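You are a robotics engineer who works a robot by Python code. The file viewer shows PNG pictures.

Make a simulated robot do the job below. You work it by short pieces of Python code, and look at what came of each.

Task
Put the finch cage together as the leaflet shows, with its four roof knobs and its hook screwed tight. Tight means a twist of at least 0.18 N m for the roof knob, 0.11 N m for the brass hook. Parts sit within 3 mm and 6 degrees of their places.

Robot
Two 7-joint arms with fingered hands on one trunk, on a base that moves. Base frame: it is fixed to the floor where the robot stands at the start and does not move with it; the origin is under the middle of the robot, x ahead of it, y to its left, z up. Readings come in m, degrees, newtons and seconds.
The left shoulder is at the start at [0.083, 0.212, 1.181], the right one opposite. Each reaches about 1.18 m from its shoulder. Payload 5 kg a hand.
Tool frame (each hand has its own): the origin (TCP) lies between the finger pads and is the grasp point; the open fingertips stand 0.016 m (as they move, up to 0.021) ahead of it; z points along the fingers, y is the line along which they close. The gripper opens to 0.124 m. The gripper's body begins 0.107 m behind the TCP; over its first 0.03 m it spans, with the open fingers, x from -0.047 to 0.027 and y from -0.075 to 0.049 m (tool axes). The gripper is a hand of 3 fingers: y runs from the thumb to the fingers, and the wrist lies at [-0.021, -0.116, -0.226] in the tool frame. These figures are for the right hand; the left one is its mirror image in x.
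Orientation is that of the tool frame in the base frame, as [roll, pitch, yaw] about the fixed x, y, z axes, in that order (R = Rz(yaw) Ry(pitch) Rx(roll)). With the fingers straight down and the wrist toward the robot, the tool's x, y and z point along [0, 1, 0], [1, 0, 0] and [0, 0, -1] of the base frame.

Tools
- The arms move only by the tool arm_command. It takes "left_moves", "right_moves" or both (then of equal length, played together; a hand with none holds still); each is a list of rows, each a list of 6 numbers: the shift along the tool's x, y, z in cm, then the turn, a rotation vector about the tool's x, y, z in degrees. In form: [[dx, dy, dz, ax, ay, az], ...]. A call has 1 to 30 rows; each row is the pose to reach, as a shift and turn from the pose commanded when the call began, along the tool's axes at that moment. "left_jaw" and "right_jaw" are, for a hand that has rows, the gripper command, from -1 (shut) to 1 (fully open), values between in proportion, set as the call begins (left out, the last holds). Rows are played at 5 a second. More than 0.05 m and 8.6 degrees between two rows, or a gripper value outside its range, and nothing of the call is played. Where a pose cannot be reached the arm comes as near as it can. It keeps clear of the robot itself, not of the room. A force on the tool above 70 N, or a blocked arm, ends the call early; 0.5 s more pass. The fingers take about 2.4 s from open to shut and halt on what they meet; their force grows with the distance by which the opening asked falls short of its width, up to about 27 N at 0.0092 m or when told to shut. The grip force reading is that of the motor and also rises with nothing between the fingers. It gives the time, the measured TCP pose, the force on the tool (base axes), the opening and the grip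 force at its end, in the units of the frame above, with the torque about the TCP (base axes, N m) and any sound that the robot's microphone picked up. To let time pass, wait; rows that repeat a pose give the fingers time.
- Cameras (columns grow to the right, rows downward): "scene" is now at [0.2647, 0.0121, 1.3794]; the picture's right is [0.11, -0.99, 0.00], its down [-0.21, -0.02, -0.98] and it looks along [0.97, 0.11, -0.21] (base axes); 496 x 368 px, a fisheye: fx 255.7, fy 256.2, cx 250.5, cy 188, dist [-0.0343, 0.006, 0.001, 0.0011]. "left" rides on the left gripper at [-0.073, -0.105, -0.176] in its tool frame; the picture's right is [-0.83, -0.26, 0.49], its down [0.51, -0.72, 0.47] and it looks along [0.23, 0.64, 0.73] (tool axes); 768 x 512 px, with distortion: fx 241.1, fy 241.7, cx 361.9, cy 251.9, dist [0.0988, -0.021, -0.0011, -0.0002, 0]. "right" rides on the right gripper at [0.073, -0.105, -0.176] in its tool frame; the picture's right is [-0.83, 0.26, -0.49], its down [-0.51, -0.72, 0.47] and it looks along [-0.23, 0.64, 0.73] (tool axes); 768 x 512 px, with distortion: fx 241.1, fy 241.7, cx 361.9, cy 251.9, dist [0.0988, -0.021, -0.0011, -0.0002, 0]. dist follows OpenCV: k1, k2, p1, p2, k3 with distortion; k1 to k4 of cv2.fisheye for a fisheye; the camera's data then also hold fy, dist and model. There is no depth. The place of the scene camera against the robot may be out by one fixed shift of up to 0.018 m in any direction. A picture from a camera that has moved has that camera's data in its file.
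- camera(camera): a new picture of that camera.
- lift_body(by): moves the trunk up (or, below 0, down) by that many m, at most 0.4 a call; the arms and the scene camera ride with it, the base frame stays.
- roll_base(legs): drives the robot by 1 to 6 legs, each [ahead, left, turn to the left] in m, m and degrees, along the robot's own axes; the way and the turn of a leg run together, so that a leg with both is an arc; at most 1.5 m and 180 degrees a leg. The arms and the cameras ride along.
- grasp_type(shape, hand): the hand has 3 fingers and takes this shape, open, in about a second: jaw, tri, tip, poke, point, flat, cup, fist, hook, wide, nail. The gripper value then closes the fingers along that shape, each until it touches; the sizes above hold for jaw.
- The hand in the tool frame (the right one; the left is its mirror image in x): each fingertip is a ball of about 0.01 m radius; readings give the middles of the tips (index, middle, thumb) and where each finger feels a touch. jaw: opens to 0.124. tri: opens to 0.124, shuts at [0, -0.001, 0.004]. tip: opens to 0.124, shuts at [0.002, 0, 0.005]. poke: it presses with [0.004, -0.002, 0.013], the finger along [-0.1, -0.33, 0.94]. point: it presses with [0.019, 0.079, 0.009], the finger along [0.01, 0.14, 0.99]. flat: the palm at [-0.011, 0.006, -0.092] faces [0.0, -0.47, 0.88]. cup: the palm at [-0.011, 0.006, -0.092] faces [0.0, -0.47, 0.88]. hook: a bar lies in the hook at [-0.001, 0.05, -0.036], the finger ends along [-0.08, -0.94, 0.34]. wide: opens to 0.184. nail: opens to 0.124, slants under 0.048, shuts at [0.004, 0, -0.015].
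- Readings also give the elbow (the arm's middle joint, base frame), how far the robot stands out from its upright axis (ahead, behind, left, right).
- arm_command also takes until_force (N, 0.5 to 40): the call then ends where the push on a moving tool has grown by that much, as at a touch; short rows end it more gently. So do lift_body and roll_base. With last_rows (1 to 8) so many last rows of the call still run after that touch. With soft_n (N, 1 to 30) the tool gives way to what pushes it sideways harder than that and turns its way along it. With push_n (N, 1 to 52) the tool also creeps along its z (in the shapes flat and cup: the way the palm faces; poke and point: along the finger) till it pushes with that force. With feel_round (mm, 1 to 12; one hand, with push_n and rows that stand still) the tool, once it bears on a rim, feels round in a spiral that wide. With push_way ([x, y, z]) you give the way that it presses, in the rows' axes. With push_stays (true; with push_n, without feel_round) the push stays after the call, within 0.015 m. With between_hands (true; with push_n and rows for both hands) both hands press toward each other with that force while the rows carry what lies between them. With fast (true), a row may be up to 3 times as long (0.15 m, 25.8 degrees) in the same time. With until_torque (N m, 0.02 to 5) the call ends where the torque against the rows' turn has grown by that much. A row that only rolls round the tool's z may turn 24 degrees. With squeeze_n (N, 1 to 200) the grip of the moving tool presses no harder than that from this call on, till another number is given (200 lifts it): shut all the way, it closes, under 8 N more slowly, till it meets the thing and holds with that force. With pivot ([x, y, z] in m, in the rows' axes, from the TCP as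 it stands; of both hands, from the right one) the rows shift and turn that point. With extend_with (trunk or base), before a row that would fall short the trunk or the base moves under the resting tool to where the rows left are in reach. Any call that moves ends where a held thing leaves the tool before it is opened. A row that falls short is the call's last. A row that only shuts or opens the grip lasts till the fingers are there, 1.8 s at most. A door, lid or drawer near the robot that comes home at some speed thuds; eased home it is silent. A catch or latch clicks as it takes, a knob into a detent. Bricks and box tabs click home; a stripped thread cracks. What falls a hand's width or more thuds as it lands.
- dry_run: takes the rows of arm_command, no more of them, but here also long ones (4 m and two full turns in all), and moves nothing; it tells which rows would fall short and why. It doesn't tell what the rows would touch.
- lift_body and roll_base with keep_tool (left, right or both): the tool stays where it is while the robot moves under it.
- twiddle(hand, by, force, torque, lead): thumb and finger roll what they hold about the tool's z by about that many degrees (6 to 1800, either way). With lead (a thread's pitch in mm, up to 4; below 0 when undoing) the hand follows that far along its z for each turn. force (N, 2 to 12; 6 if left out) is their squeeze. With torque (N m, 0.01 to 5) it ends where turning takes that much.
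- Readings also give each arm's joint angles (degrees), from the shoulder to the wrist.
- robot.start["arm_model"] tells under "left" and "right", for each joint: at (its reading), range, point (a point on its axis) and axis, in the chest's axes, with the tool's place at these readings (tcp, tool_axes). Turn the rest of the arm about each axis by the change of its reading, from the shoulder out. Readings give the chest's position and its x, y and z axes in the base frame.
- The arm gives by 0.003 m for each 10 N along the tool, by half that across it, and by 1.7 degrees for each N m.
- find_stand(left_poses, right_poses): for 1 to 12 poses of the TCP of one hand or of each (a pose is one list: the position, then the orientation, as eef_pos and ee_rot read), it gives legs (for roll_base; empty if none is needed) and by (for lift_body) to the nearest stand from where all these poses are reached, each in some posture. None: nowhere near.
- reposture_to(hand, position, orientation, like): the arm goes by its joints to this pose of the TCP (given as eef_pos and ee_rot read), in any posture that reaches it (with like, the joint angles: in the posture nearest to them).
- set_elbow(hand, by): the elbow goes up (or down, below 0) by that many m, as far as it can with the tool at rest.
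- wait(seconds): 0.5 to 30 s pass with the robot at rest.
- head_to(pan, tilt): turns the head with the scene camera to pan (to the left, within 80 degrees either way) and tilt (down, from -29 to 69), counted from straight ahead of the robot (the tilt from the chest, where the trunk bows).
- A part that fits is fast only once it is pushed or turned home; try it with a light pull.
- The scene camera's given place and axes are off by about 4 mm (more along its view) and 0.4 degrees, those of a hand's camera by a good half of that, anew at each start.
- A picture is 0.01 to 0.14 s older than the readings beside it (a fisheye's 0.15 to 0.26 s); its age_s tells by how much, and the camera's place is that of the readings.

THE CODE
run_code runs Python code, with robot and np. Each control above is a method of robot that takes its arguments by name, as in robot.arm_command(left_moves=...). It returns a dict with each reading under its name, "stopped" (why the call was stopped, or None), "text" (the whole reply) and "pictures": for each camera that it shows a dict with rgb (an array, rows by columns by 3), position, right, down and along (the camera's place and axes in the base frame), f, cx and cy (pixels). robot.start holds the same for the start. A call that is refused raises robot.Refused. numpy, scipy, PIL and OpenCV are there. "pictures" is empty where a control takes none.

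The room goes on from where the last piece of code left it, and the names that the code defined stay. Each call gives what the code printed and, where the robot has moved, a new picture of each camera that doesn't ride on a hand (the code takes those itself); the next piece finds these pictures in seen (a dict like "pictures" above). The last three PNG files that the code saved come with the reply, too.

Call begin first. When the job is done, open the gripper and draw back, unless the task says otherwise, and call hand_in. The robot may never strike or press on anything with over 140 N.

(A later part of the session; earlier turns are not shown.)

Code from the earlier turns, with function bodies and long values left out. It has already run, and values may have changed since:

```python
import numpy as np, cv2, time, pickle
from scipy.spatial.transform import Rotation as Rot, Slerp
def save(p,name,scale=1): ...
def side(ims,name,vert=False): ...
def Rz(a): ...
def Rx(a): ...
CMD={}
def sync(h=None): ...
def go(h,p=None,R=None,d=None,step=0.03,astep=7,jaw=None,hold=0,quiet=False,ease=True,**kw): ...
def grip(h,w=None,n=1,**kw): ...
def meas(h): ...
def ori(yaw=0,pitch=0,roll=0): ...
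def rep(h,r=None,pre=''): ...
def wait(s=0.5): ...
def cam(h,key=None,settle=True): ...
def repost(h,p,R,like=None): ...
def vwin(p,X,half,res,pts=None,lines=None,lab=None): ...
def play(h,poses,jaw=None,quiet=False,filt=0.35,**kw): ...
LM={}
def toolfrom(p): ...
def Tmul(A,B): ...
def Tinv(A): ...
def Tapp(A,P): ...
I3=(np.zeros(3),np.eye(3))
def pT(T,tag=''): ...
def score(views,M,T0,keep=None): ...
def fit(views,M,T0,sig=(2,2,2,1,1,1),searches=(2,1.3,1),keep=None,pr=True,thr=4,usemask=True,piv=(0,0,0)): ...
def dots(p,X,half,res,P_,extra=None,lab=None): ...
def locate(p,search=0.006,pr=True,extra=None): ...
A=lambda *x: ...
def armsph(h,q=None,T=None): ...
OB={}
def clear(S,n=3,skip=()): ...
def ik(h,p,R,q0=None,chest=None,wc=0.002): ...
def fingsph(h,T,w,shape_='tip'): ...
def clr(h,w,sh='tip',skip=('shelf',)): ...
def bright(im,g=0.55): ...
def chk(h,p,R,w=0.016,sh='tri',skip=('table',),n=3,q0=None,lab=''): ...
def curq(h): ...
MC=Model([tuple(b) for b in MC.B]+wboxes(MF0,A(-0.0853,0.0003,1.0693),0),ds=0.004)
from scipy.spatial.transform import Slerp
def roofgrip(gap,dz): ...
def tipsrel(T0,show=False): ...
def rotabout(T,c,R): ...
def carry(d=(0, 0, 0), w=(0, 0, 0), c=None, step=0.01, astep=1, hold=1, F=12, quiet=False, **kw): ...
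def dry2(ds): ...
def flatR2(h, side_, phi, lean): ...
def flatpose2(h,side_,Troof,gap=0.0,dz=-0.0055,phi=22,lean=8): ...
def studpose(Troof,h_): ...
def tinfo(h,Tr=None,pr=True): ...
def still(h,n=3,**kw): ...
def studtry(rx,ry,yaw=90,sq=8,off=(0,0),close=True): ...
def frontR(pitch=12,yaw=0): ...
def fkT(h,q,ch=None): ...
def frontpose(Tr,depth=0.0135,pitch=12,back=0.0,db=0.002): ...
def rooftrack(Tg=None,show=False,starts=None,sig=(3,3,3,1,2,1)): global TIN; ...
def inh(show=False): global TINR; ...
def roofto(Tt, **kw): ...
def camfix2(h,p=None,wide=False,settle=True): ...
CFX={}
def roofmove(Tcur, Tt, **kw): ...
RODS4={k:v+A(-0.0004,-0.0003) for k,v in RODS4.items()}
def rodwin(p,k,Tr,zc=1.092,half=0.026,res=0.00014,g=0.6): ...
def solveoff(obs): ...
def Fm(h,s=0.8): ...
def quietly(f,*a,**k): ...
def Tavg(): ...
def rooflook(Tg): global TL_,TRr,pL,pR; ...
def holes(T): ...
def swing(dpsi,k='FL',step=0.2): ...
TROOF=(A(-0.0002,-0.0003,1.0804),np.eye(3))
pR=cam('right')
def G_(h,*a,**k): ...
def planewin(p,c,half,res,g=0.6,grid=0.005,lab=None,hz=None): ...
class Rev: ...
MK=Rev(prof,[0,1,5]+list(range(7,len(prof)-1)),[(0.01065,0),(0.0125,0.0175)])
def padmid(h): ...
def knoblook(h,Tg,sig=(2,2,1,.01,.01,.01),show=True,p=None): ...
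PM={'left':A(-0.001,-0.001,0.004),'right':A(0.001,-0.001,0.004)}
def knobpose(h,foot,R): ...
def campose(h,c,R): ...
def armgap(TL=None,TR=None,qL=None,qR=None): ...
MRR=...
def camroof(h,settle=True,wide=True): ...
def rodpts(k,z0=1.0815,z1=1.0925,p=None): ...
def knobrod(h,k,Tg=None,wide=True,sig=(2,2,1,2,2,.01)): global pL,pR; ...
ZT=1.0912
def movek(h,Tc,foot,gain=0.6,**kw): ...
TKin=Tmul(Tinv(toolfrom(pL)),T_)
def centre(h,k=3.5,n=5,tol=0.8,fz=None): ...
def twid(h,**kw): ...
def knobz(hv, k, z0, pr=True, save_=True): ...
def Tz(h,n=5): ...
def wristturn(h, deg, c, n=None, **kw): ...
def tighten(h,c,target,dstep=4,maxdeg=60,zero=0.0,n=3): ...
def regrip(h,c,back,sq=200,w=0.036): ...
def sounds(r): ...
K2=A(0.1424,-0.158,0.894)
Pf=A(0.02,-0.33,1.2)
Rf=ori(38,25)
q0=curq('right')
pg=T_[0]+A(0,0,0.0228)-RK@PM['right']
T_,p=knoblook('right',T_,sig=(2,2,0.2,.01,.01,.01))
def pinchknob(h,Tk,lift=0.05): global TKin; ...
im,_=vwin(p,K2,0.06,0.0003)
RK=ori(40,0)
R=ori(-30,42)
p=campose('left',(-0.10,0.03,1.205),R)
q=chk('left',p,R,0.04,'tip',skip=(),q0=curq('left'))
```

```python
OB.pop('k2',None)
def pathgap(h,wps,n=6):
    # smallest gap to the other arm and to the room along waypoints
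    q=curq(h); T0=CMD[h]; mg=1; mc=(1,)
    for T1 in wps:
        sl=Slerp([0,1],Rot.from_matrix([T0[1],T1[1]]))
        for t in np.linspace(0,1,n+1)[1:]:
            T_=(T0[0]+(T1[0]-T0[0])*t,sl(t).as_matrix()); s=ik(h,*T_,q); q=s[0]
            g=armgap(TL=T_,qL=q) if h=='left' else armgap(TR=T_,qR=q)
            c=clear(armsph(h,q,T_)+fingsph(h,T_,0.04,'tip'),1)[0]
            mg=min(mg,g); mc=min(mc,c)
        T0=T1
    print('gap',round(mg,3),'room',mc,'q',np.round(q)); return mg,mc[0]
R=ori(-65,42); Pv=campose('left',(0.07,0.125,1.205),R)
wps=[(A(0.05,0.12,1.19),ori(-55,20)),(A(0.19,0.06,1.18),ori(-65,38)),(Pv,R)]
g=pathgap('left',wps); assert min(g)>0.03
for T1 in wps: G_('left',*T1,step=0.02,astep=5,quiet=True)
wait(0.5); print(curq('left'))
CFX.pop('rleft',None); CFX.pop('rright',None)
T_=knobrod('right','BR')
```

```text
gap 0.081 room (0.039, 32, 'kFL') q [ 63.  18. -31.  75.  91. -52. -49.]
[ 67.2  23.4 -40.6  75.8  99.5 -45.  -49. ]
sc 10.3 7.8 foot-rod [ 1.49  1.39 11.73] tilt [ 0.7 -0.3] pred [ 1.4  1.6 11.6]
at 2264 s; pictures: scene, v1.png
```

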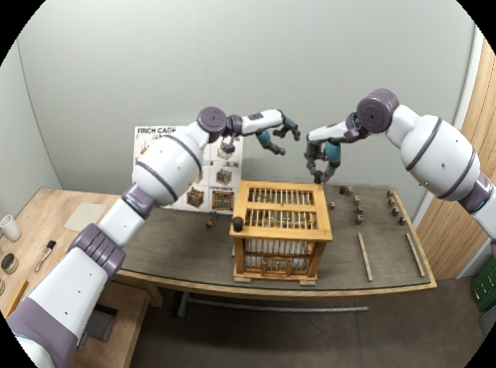

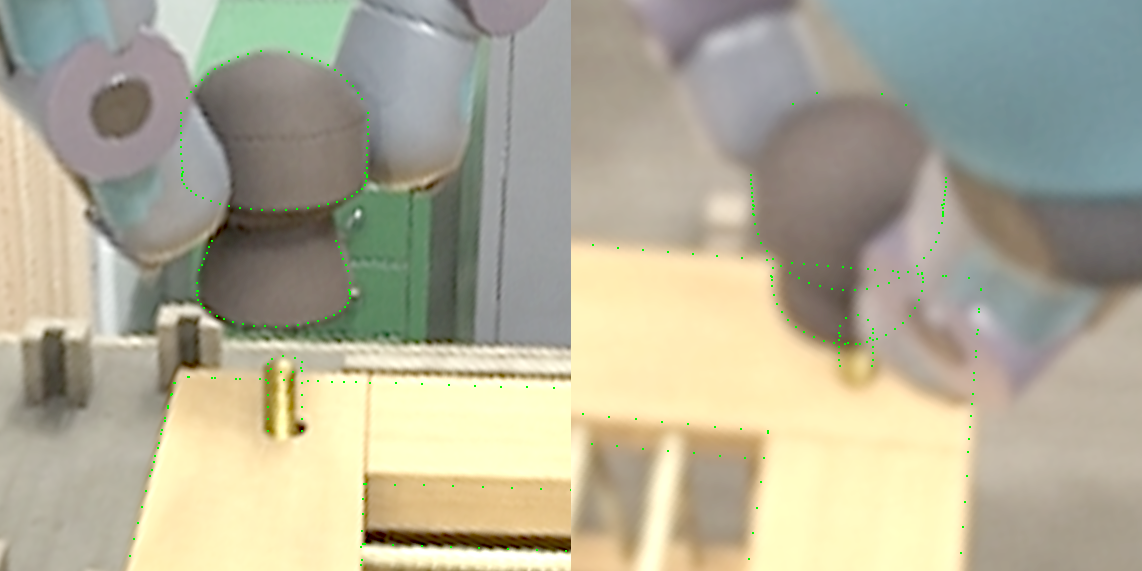

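```python
TKin=Tmul(Tinv(toolfrom(pR)),T_)
movek('right',T_,A(RODS4['BR'][0]+0.0005,RODS4['BR'][1],ZT+0.0035),step=0.002,astep=0.5,hold=2,filt=0,gain=0.3)
T_=knobrod('right','BR',wide=False)
```

```text
R t=2265 p=[ 0.0849 -0.1033  1.1224] o=[-0.2  0.1 40.3] F=[-0.3 -0.1 -0.4] T=[ 0.02 -0.04 -0.01] w=0.0208 g=8.3 elb=[-0.28 -0.51  1.24] |right_mean force: [0.03, -0.03, 0.03] |right_touch: [[0.0013, 0.0131, 0.0049], None, [-0.0008, -0.0127, 0.0041]]
sc 10.2 7.4 foot-rod [ 1.98 -2.13  1.58] tilt [ 1.2 -2.3] pred [ 1.4 -1.6  2.7]
at 2266 s; pictures: scene, v1.png
```

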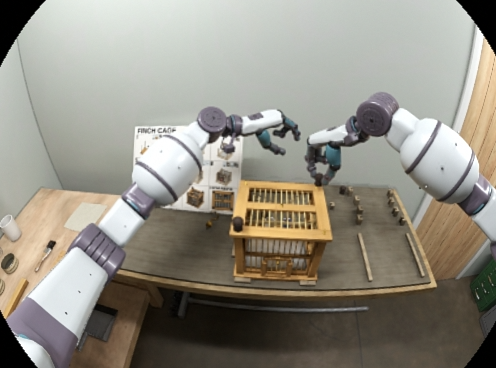

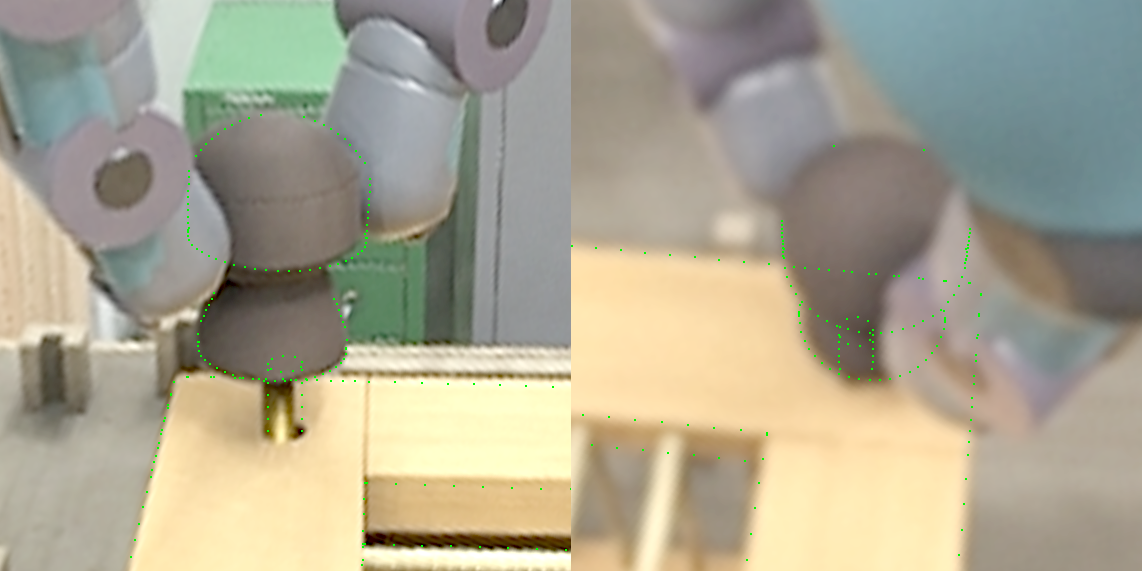

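```python
T_=(T_[0],np.eye(3)); TKin=Tmul(Tinv(toolfrom(pR)),T_)
go('right',d=A(-0.0011,0.0016,0),step=0.0007,hold=2,filt=0)
T_=knobrod('right','BR',wide=False,sig=(2,2,1,.5,.5,.01))
```

```text
R t=2267 p=[ 0.0855 -0.1014  1.1226] o=[-0.2  0.1 40.3] F=[ 0.3 -1.   0.4] T=[ 0.03 -0.01 -0.01] w=0.0208 g=9.1 elb=[-0.28 -0.51  1.24] |right_mean force: [0.03, -0.13, 0.0] |right_touch: [[0.0016, 0.0129, 0.0058], None, [-0.0008, -0.0124, 0.004]]
sc 10.1 7.4 foot-rod [0.49 0.31 2.11] tilt [ 0.7 -0.1] pred [0.5 0.1 1.6]
at 2268 s; pictures: scene, v1.png
```

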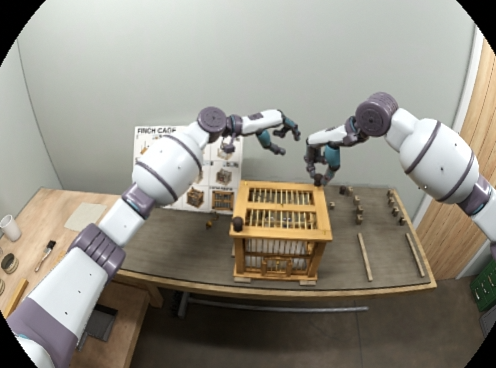

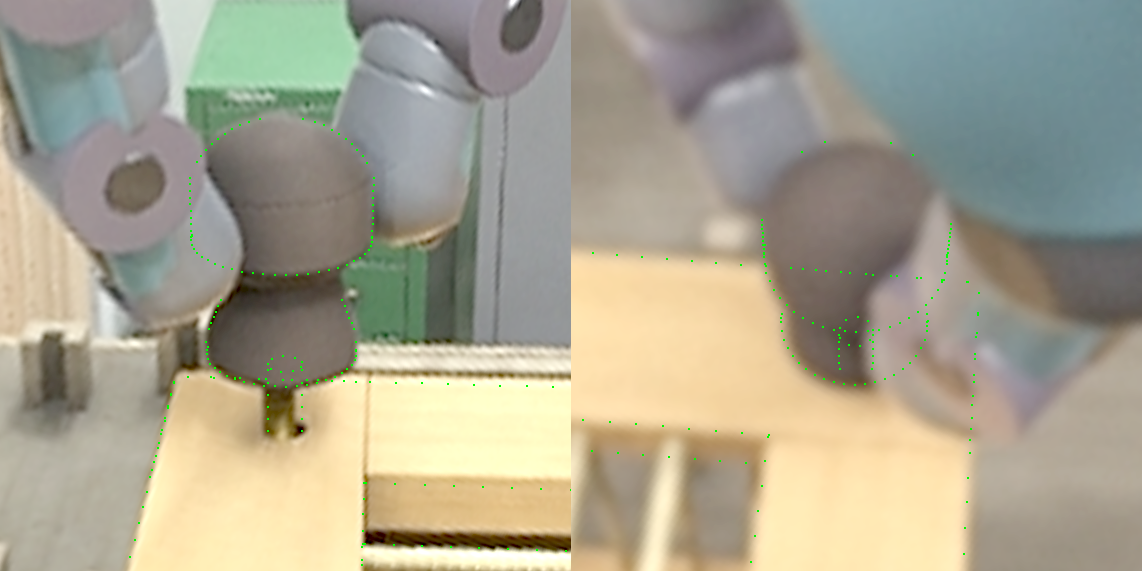

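```python
def knobz(hv,k,z0,pr=True,save_=True,off=(0,0)):
    p=camroof(hv,wide=False); best=None
    for dz in (-0.003,-0.0015,0,0.0015,0.003):
        T_=fit([(p,I3)],MK,(A(*(RODS4[k]+A(*off)),z0+dz),np.eye(3)),sig=(.02,.02,3,.01,.01,.01),piv=(0,0,0.02),pr=False); s=score([(p,I3)],MK,T_)
        if best is None or s>best[0]: best=(s,T_)
    T_=best[1]
    if pr: print('knob foot over roof %.2f mm'%((T_[0][2]-TROOF[0][2])*1000),np.round((T_[0][:2]-RODS4[k])*1000,1),'sc %.1f'%best[0])
    if save_: side([bright(dots(p,A(*RODS4[k],1.1),0.035,0.00014,np.vstack([MK.pts(T_,p),MRR.pts(TROOF,p)])))],'v1.png')
    return T_[0][2]
go('right',d=A(0,0,-0.012),step=0.0008,ease=False,filt=0,until_force=2.5)
sync('right'); centre('right',tol=1.2,n=3)
r=still('right',4,push_n=2); rep('right',r); centre('right',tol=1.2,n=3)
z=knobz('left','BR',1.0843,off=(0.0005,0))
```

```text
R t=2270 p=[ 0.0828 -0.1002  1.1202] o=[-0.2 -0.  40.3] F=[0.8 1.  0.8] T=[ 0.06 -0.02  0.03] w=0.0211 g=8.6 elb=[-0.28 -0.51  1.24] STOP:stopped in row 5 (right hand): the force on the tool changed by as much as was asked; the commanded pose now lies on the row's line, as far along as the tool got |right_touch: [[0.0014, 0.013, 0.0051], None, [-0.0015, -0.0117, 0.0037]] |stopped in row 5 (right hand): the force on the tool changed by as much as was asked; the commanded pose now lies on the row's line, as far along as the tool got
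  F [0.81 0.46 0.83] Tq [ 0.04  0.02 -0.03] [  82.8 -100.2 1120.3]
R t=2271 p=[ 0.083  -0.1013  1.1189] o=[-0.2  0.1 40.3] F=[1.  1.7 0.5] T=[-0.01 -0.01  0.  ] w=0.0214 g=8.8 elb=[-0.28 -0.51  1.24] |right_mean force: [0.51, 0.32, 0.92] |right_touch: [[0.0016, 0.0125, 0.0045], None, [-0.0011, -0.0119, 0.0036]]
  F [ 0.51  0.24 -0.46] Tq [0.   0.   0.02] [  83.  -101.2 1119. ]
knob foot over roof 6.30 mm [ 0.5 -0. ] sc 2.8
at 2273 s; pictures: scene, v1.png
```

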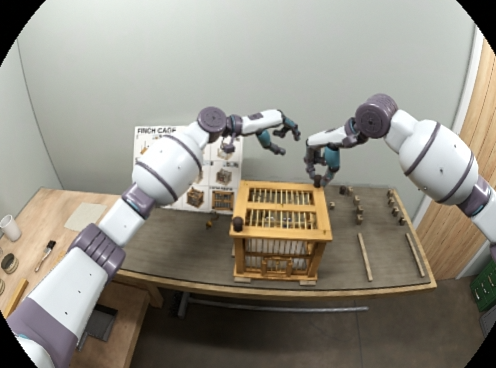

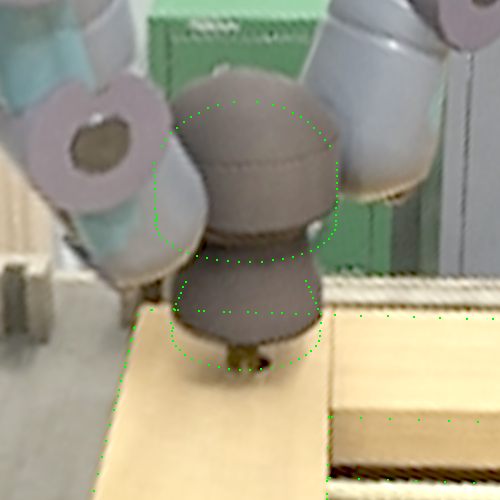

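```python
go('right',d=A(0,0,-0.009),step=0.0006,ease=False,filt=0,until_force=3)
sync('right'); centre('right',tol=1.2,n=3)
z=knobz('left','BR',1.0855,off=(0.0005,0))
```

```text
R t=2275 p=[ 0.0848 -0.1019  1.1137] o=[-0.2 -0.  40.3] F=[ 1.6  0.5 -1.4] T=[ 0.03 -0.03 -0.02] w=0.0214 g=8.9 elb=[-0.28 -0.51  1.24] STOP:stopped in row 10 (right hand): the force on the tool changed by as much as was asked; the commanded pose now lies on the row's line, as far along as the tool got |right_touch: [[0.0014, 0.0139, 0.0044], None, [-0.0019, -0.0124, 0.0032]] |stopped in row 10 (right hand): the force on the tool changed by as much as was asked; the commanded pose now lies on the row's line, as far along as the tool got
  F [ 1.94  1.04 -2.02] Tq [ 0.04 -0.02  0.  ] [  84.8 -101.9 1113.7]
  F [ 2.    0.52 -2.26] Tq [ 0.03 -0.04  0.04] [  84.8 -101.9 1113.7]
  F [ 0.66 -1.59 -0.27] Tq [-0.   -0.01  0.01] [  84.9 -101.5 1113.5]
knob foot over roof 4.90 mm [0.5 0. ] sc 4.8
at 2280 s; pictures: scene, v1.png
```

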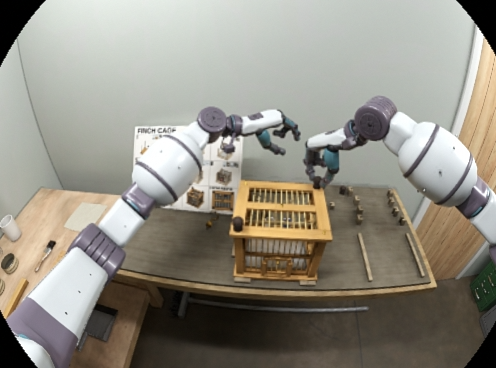

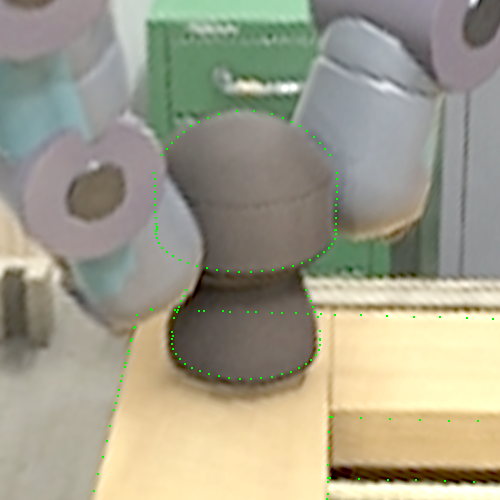

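```python
r=still('right',5,push_n=2); rep('right',r); centre('right',tol=1.2,n=3)
z=knobz('left','BR',1.0848,off=(0.0007,0),save_=False)
r=twid('right',by=720,force=6,torque=0.08,lead=0.8)
z=knobz('left','BR',z-0.0016,off=(0.0007,0))
```

```text
R t=2281 p=[ 0.0833 -0.1008  1.1126] o=[-0.2 -0.  40.3] F=[-0.4 -1.1  2.1] T=[0. 0. 0.] w=0.0214 g=9.3 elb=[-0.28 -0.51  1.24] |right_mean force: [0.23, -0.06, 2.0] |right_touch: [[0.0003, 0.0131, 0.0053], None, [-0.001, -0.0122, 0.0031]]
  F [-0.04 -0.12  2.19] Tq [ 0.03  0.02 -0.02] [  83.3 -100.8 1112.7]
knob foot over roof 4.79 mm [0.7 0. ] sc 5.1
TW None | fingers rolled: 720.0 / strokes: 18
R t=2318 p=[ 0.0832 -0.1012  1.1105] o=[-0.2  0.1 40.3] F=[ 0.5 -0.7  0.4] T=[-0.02  0.02  0.  ] w=0.0251 g=0.0 elb=[-0.28 -0.51  1.23] |fingers rolled: 720.0 |strokes: 18
knob foot over roof 1.24 mm [0.7 0. ] sc 6.0
at 2319 s; pictures: scene, v1.png
```

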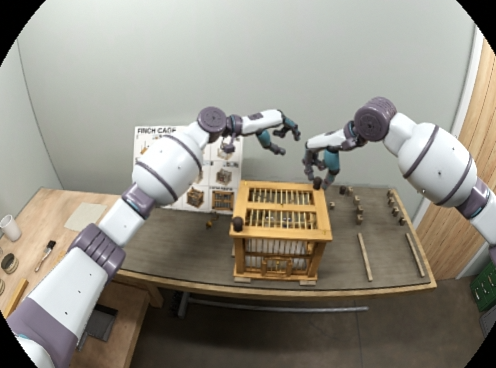

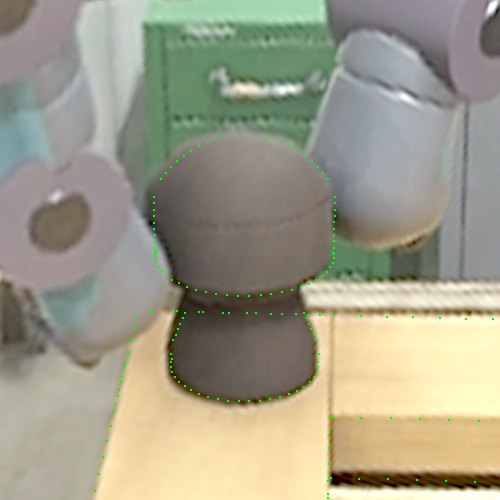

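```python
r=twid('right',by=400,force=6,torque=0.08,lead=0.8)
z=knobz('left','BR',z-0.0005,off=(0.0012,0))
```

```text
TW the twist at the wrist rose to the torque asked for | fingers rolled: 330.0 / strokes: 8 / stopped: the twist at the wrist rose to the torque asked for
R t=2338 p=[ 0.0833 -0.1005  1.1103] o=[-0.2  0.1 40.3] F=[-0.5 -0.1 -0.5] T=[-0.02  0.   -0.01] w=0.0339 g=0.1 elb=[-0.28 -0.51  1.23] STOP:the twist at the wrist rose to the torque asked for |right_mean force: [-0.41, -0.39, -0.11] |fingers rolled: 330.0 |strokes: 8
knob foot over roof -0.81 mm [1.2 0. ] sc 6.0
at 2339 s; pictures: scene, v1.png
```

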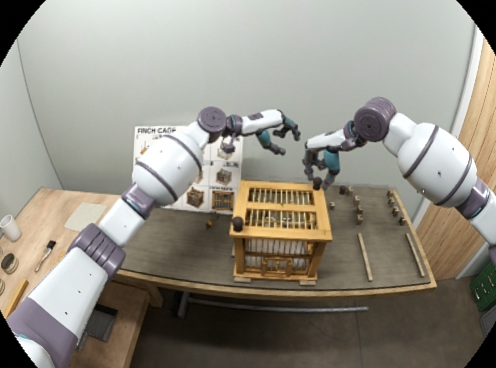

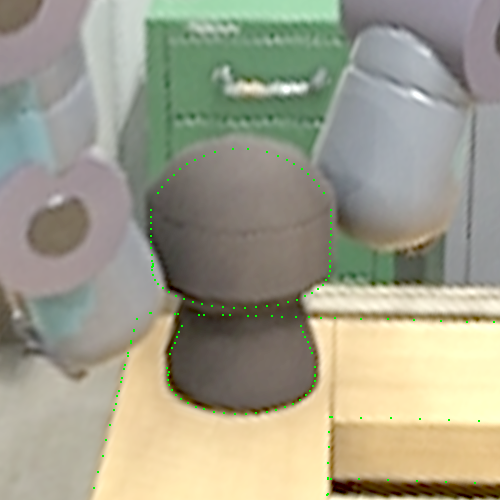

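```python
def firmgrip(h,k,sq=22,ztcp=1.1072):
    G_(h,d=A(0,0,ztcp-meas(h)[0][2]),step=0.001,filt=0,quiet=True)
    F0,T0_=Tz(h,6); print('free',np.round(F0,2),np.round(T0_,3))
    grip(h,None,n=3,squeeze_n=8,quiet=True); centre(h,fz=0,tol=1.2,n=4)
    grip(h,None,n=2,squeeze_n=sq,quiet=True); o,r=tinfo(h,(A(*RODS4[k],1.0804),np.eye(3)))
    c=0.5*(o[0][1]+o[2][1])+A(*RODS4[k],1.0804)
    return c+(CMD[h][0]-meas(h)[0]),T0_[2]
cK,z0=firmgrip('right','BR')
lg=tighten('right',cK,0.245,dstep=8,maxdeg=56,zero=z0*0.5)
print(armgap())
```

```text
free [ 0.08 -0.05  0.09] [-0.009 -0.004  0.   ]
  F [ 2.32 -0.26  0.26] Tq [ 0.02 -0.03 -0.05] [  83.6 -101.3 1107.4]
  F [ 0.99 -0.09 -0.01] Tq [-0.02 -0.03 -0.03] [  83.9 -101.2 1107.5]
   idx c [12.9 12.3 22.6] touch-c [-5.9 -4.3  0.3] |7.3|
   thb c [-17.6 -13.4  23.7] touch-c [ 6.9  4.  -0.4] |8.0|
   F [-0.07, -0.03, -0.16] w 0.0193 gf 22.2 t 2348.4
  8 deg: Tz 0.113 F [-0.4  2.6  0. ] Txy [ 0.02 -0.03] yaw 32.6 gf 21.9
  16 deg: Tz 0.117 F [-0.7  0.2 -0.1] Txy [ 0.02 -0.02] yaw 24.4 gf 21.9
  24 deg: Tz 0.117 F [ 0.9  0.4 -0. ] Txy [ 0.03 -0.09] yaw 16.4 gf 22.2
  32 deg: Tz 0.143 F [-0.2 -0.1 -0.1] Txy [-0.01 -0.05] yaw 8.4 gf 21.5
  40 deg: Tz 0.143 F [ 2.7 -0.3 -0.2] Txy [-0.02 -0.05] yaw 0.5 gf 22.1
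  48 deg: Tz 0.180 F [ 3.7 -0.2 -0.1] Txy [ 0.01 -0.08] yaw -7.5 gf 22.1
  56 deg: Tz 0.203 F [4.4 1.  0.1] Txy [ 0.01 -0.07] yaw -15.4 gf 22.3
0.08961294124056875
at 2372 s; pictures: scene
```

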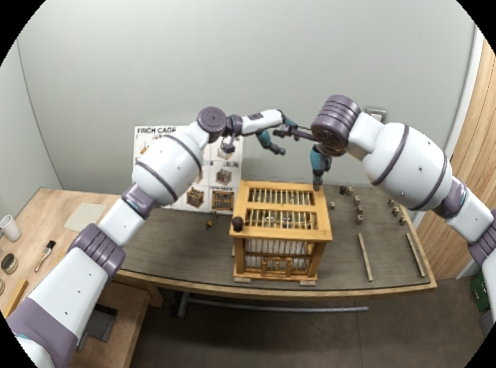

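```python
def regrip(h,c,back,sq=22,w=0.036):
    grip(h,w,n=2,quiet=True)
    n=int(np.ceil(abs(back)/7)); play(h,[rotabout(CMD[h],c,Rz(back*(i+1)/n)) for i in range(n)],quiet=True)
    wait(0.5)
    grip(h,None,n=3,squeeze_n=8,quiet=True); centre(h,fz=0,tol=1.2,n=4)
    grip(h,None,n=2,squeeze_n=sq,quiet=True); rep(h)
regrip('right',cK,50)
lg=tighten('right',cK,0.245,dstep=7,maxdeg=56,zero=0)
```

```text
F [-0.1  -0.14 -0.02] Tq [-0.04 -0.02  0.06] [  84.6 -100.9 1106.7]
R t=2381 p=[ 0.0858 -0.1018  1.1074] o=[ 0.1  0.2 34.3] F=[-0.2  0.3 -0.3] T=[ 0.01 -0.01 -0.04] w=0.02 g=21.6 elb=[-0.28 -0.51  1.23]
  7 deg: Tz 0.133 F [0.9 0.6 0.2] Txy [ 0.02 -0.01] yaw 27.6 gf 22.4
  14 deg: Tz 0.219 F [1.6 0.7 0.5] Txy [ 0.05 -0.03] yaw 20.9 gf 21.9
  17 deg: Tz 0.210 F [ 3.5 -0.8  0.2] Txy [ 0.02 -0.04] yaw 17.6 gf 22.2
  20 deg: Tz 0.173 F [ 1.  -2.5  0.4] Txy [ 0.02 -0.05] yaw 14.7 gf 22.1
  23 deg: Tz 0.227 F [ 0.6 -2.8  0.4] Txy [ 0.01 -0.05] yaw 11.5 gf 21.6
  25 deg: Tz -0.040 F [-0.3  5.8  0.2] Txy [ 0.01 -0.02] yaw 9.2 gf 0.0
  27 deg: Tz -0.017 F [-3.4  7.3  0. ] Txy [0.04 0.01] yaw 7.5 gf 21.8
  29 deg: Tz 0.013 F [-2.6  6.9  0.1] Txy [0.01 0.02] yaw 5.3 gf 22.2
  31 deg: Tz 0.013 F [-2.1  6.9 -0.1] Txy [-0.    0.01] yaw 3.2 gf 22.4
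  33 deg: Tz -0.017 F [-1.7  6.9  0. ] Txy [ 0.01 -0.02] yaw 1.2 gf 21.6
  35 deg: Tz 0.007 F [-1.1  6.9  0.4] Txy [0.02 0.02] yaw -0.8 gf 22.3
  37 deg: Tz 0.010 F [0.2 7.1 0.6] Txy [ 0.03 -0.  ] yaw -2.5 gf 21.4
  39 deg: Tz -0.003 F [-1.4  6.9  0. ] Txy [ 0.04 -0.02] yaw -4.8 gf 22.1
  41 deg: Tz 0.017 F [0.3 6.9 0.6] Txy [0.03 0.02] yaw -6.9 gf 22.5
  43 deg: Tz 0.043 F [ 0.7  6.8 -0. ] Txy [ 0.02 -0.02] yaw -8.6 gf 22.2
  45 deg: Tz 0.023 F [0.7 7.  0.2] Txy [ 0.04 -0.01] yaw -10.6 gf 22.1
  47 deg: Tz 0.000 F [0.9 7.  0.3] Txy [ 0.04 -0.01] yaw -12.6 gf 22.4
  49 deg: Tz 0.033 F [0.9 6.5 0. ] Txy [ 0.02 -0.  ] yaw -14.6 gf 21.8
  51 deg: Tz 0.030 F [2.7 7.1 0.5] Txy [ 0.03 -0.  ] yaw -16.5 gf 21.7
R t=2434 p=[ 0.0849 -0.0965  1.1063] o=[ -0.2   0.3 -18.5] F=[ 3.   6.  -0.1] T=[0.05 0.   0.07] w=0.0003 g=21.7 elb=[-0.24 -0.45  1.22] STOP:stopped in row 2 (right hand): the held thing left the tool; the commanded pose is now the measured one |stopped in row 2 (right hand): the held thing left the tool; the commanded pose is now the measured one
['stopped in row 2 (right hand): the held thing left the tool; the commanded pose is now the measured one']
stopped stopped in row 2 (right hand): the held thing left the tool; the commanded pose is now the measured one
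at 2434 s; pictures: scene
```

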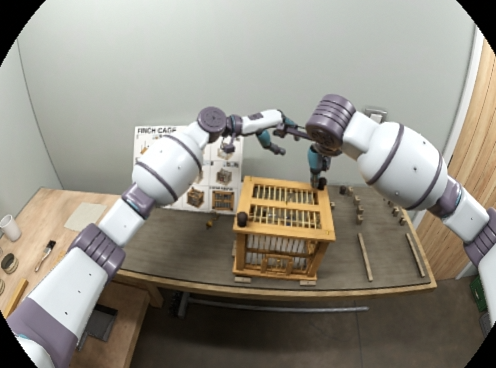

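```python
pL=cam('left'); pR=cam('right',None,False); pS=cam('scene',None,False)
F,Tq,r=Fm('right'); print(F,Tq); tinfo('right'); print(r['right_fingertips'],r['right_touch'])
save(pL,'v1.png',1.5); save(pR,'v2.png',1.5)
im,_=vwin(pS,A(0,0,1.0),0.2,0.0005); im.save('v3.png')
```

```text
[3.337  5.8803 0.29  ] [ 0.0271 -0.0238  0.05  ]
   idx c [  91.3  -93.7 1102.3]
   thb c [  76.7  -91.5 1103.5]
   F [2.71, 6.24, 0.44] w 0.0003 gf 22.0 t 2435.7
Traceback (most recent call last):
  File "code345", line 3, in <module>
    F,Tq,r=Fm('right'); print(F,Tq); tinfo('right'); print(r['right_fingertips'],r['right_touch'])
                                                                                 ~^^^^^^^^^^^^^^^
KeyError: 'right_touch'
at 2436 s; pictures: scene
```

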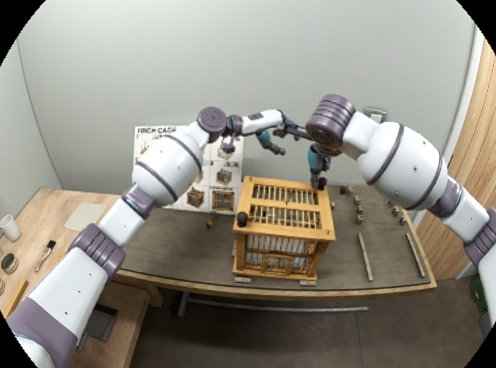

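```python
save(pL,'v1.png',1.5); save(pR,'v2.png',1.5)
best=None
for rx in (2,3,4,5,6):
    T0=rotabout(TROOF,A(0,-0.115,0.892),Rx(rx))
    T_=fit([(pL,I3)],MRR,T0,sig=(3,3,3,1,1,1),searches=(3,2,1.3,1),pr=False); s=score([(pL,I3)],MRR,T_); pT(T_,'%d %.1f'%(rx,s))
im,_=vwin(pS,A(0,0,1.0),0.2,0.0005); im.save('v3.png')
```

```text
2 5.8 [  -0.1   -8.2 1092.6] [ 7.39 -1.3   0.03]
3 6.0 [  -0.1  -12.  1089.3] [ 4.52 -0.81  0.2 ]
4 6.3 [   0.1  -10.7 1085.4] [ 1.61 -0.61  0.22]
5 6.1 [   0.   -12.  1086.4] [ 2.26 -0.3   0.36]
6 6.6 [   0.   -25.3 1092.8] [ 8.18 -0.16  0.21]
at 2436 s; pictures: v1.png, v2.png, v3.png
```

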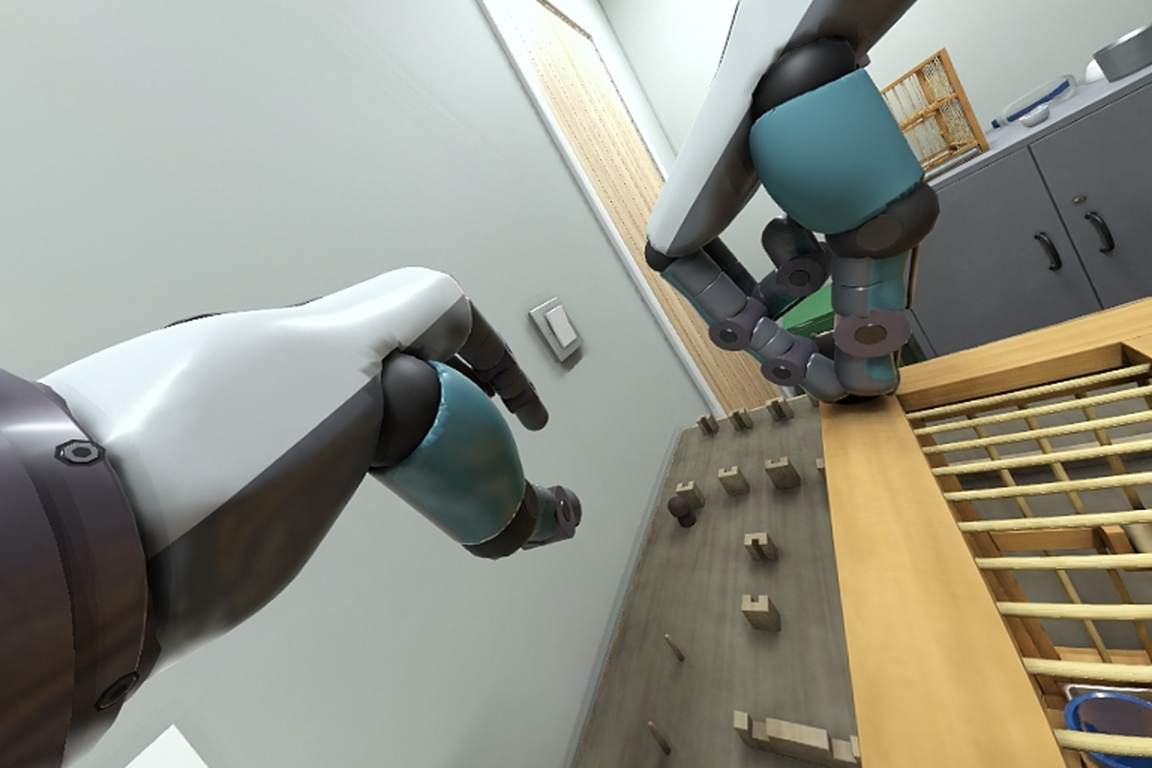

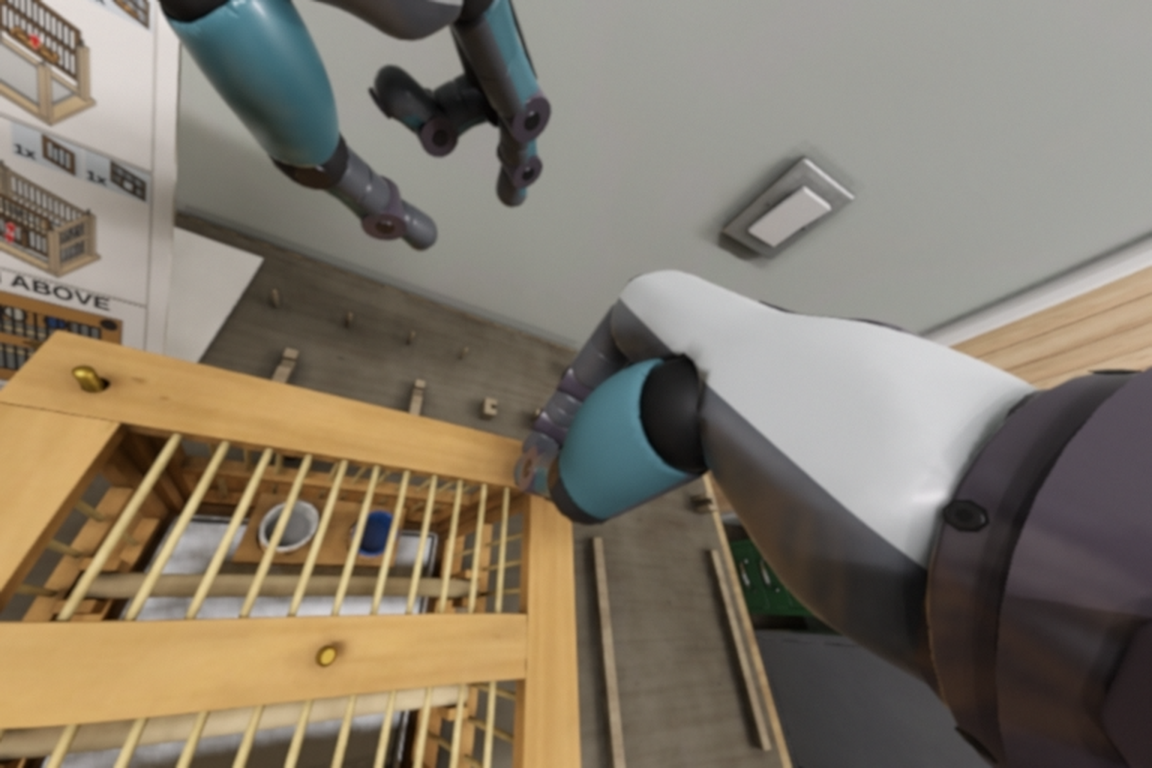

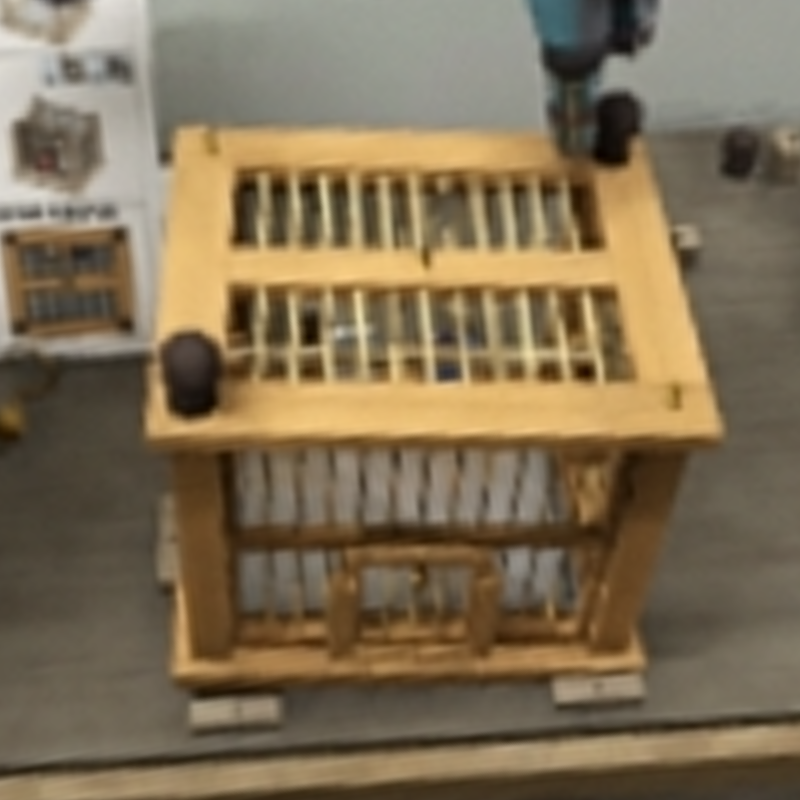

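```python
sync('right')
for i in range(4):
    r=go('right',d=A(0.0002,0.004,0.0003),step=0.0005,ease=False,filt=0,quiet=True); s=sounds(r)
    F,Tq,r=Fm('right',0.5); print(np.round(meas('right')[0]*1000,1),np.round(F,2),s,sounds(r))
    if np.linalg.norm(F)<1: break
pS=cam('scene'); im,_=vwin(pS,A(0,0,1.0),0.2,0.0005); im.save('v3.png')
```

```text
[  85.2  -95.1 1108.2] [0.18 0.92 0.33] [] []
at 2439 s; pictures: scene, v3.png
```

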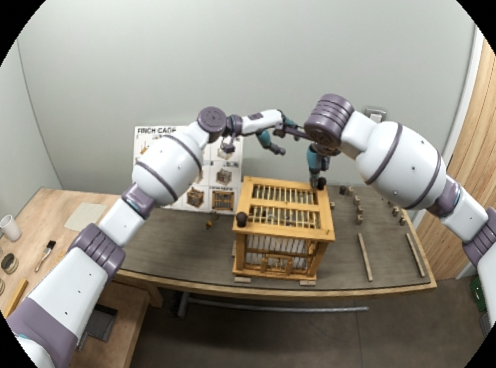

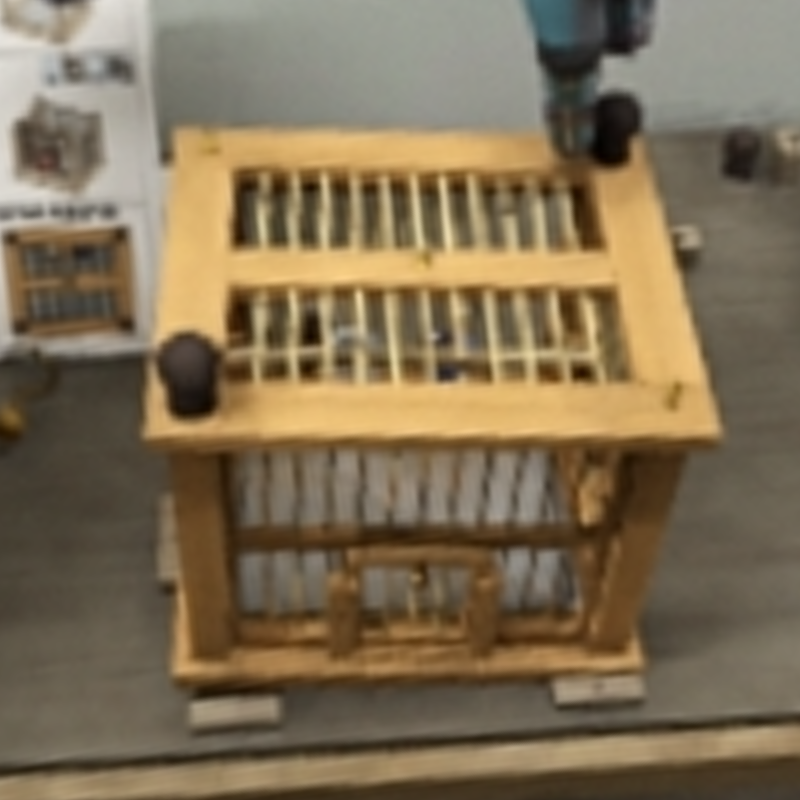

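```python
OB['kFL']=((-0.099,0.07,1.08),(-0.072,0.113,1.132))
Rv=ori(-35,35); Pv=campose('left',(-0.12,0.22,1.04),Rv); print(Pv)
wps=[(A(0.19,0.07,1.19),ori(-60,38)),(A(0.08,0.17,1.2),ori(-45,28)),(A(0.05,0.24,1.13),ori(-35,30)),(Pv,Rv)]
g=pathgap('left',wps)
```

```text
[0.075  0.1726 0.9561]
gap 0.093 room (0.03, 39, 'postBL') q [ 37.  48. -39. 107.  45. -23.   8.]
at 2439 s; pictures: scene
```

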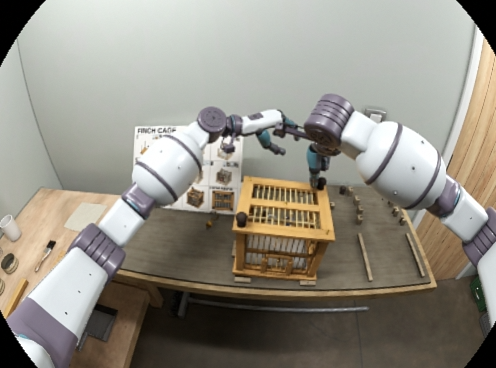

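```python
OB['hook']=((0.07,0.19,0.89),(0.16,0.26,0.92))
Rv=ori(-25,35); Pv=campose('left',(-0.16,0.2,1.05),Rv); print(Pv)
wps=[(A(0.19,0.07,1.19),ori(-60,38)),(A(0.08,0.17,1.2),ori(-45,28)),(A(0.03,0.24,1.13),ori(-30,30)),(Pv,Rv)]
g=pathgap('left',wps); assert min(g)>0.025
for T1 in wps: G_('left',*T1,step=0.02,astep=5,quiet=True)
pL=cam('left'); print(curq('left'))
im,_=vwin(pL,A(-0.02,0.11,0.905),0.11,0.00022); bright(im,0.7).save('v1.png')
save(pL,'v2.png',1.5); print(LM)
```

```text
[0.0403 0.1871 0.9661]
gap 0.093 room (0.044, 32, 'table') q [ 30.  50. -35. 116.  17. -30.  35.]
[ 28.3  47.7 -31.8 116.5  18.7 -31.5  31.8]
{'s1': (array([0.1106, 0.0905, 0.9001]), 0.002), 's2': (array([ 0.1106, -0.0908,  0.8999]), 0.002), 's3': (array([0.    , 0.1255, 0.8998]), 0.002), 's4': (array([-0.    , -0.1257,  0.8999]), 0.002), 's5': (array([-0.1106,  0.0904,  0.9   ]), 0.002), 's6': (array([-0.1106, -0.0908,  0.8999]), 0.002)}
at 2450 s; pictures: scene, v1.png, v2.png
```

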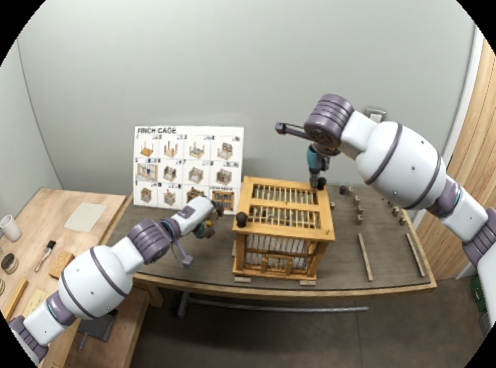

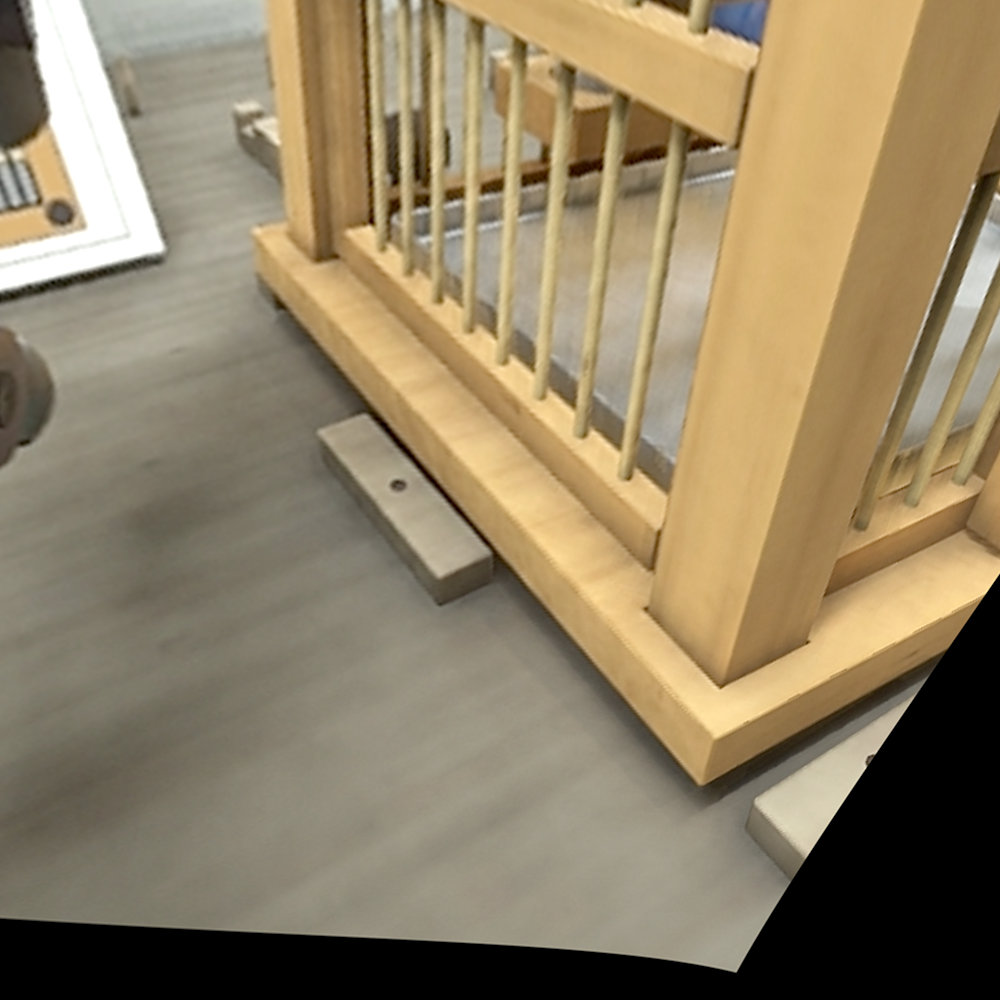

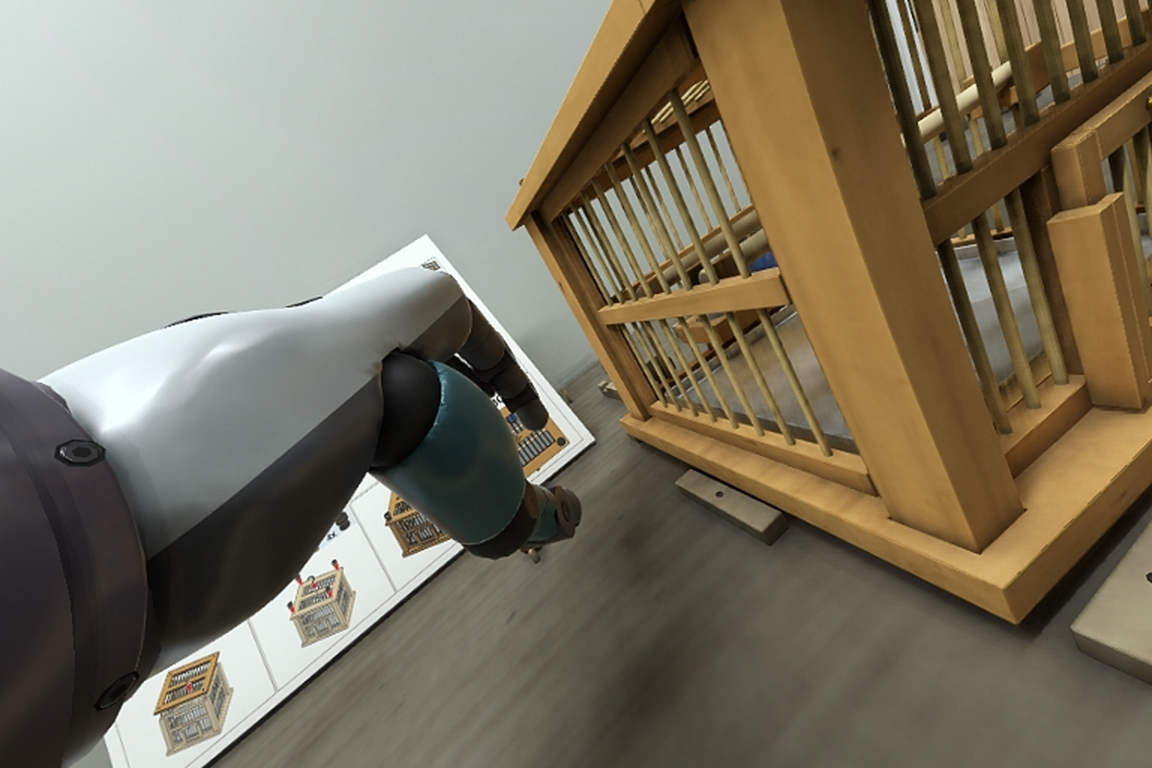

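```python
pLl=locate(dict(pL))
res=[]
for rx in (2,2.5,3,3.5):
  for da in (0,0.003):
    for yw in (-1,0,1):
        T0=rotabout(I3,A(0,-0.118,0.892),Rz(yw)@Rx(rx)); T0=(T0[0]+A(da,0,0),T0[1])
        T_=fit([(pLl,I3)],MC,T0,sig=(3,3,3,1,1,1),searches=(3,2,1.3,1),piv=(0,0,0.98),pr=False); res.append((score([(pLl,I3)],MC,T_),T_))
res.sort(key=lambda x:-x[0])
for s,T_ in res[:3]:
    print(round(s,2),np.round(Rot.from_matrix(T_[1]).as_rotvec(degrees=True),2),{k:np.round(Tapp(T_,(x,y,0.892))*1000,1).tolist() for k,(x,y) in dict(FL=(-0.103,0.118),BL=(0.103,0.118),FR=(-0.103,-0.118),BR=(0.103,-0.118)).items()})
TC=res[0][1]
side([bright(dots(pLl,A(-0.02,0.08,0.97),0.15,0.0003,MC.pts(TC,pLl)),0.7)],'v1.png')
im,_=vwin(pLl,A(0.1,0.11,0.9),0.03,0.0001); bright(im,0.6).save('v2.png')
```

```text
loc left [('s1', 2.3), ('s3', 0.4), ('s4', 0.0)] [-1.7  1.4 -0.2] [0.12 0.57 0.15]
6.21 [ 2.87 -0.11 -1.93] {'FL': [-98.6, 121.6, 903.8], 'BL': [107.3, 114.6, 904.0], 'FR': [-106.6, -114.0, 891.9], 'BR': [99.3, -120.9, 892.2]}
6.21 [ 2.89 -0.11 -1.91] {'FL': [-98.6, 121.6, 903.8], 'BL': [107.3, 114.7, 904.0], 'FR': [-106.5, -114.0, 891.9], 'BR': [99.4, -120.9, 892.1]}
5.71 [ 2.96 -0.22 -1.55] {'FL': [-98.8, 120.8, 903.6], 'BL': [107.1, 115.2, 904.2], 'FR': [-105.2, -114.8, 891.4], 'BR': [100.8, -120.4, 892.0]}
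at 2450 s; pictures: v1.png, v2.png
```

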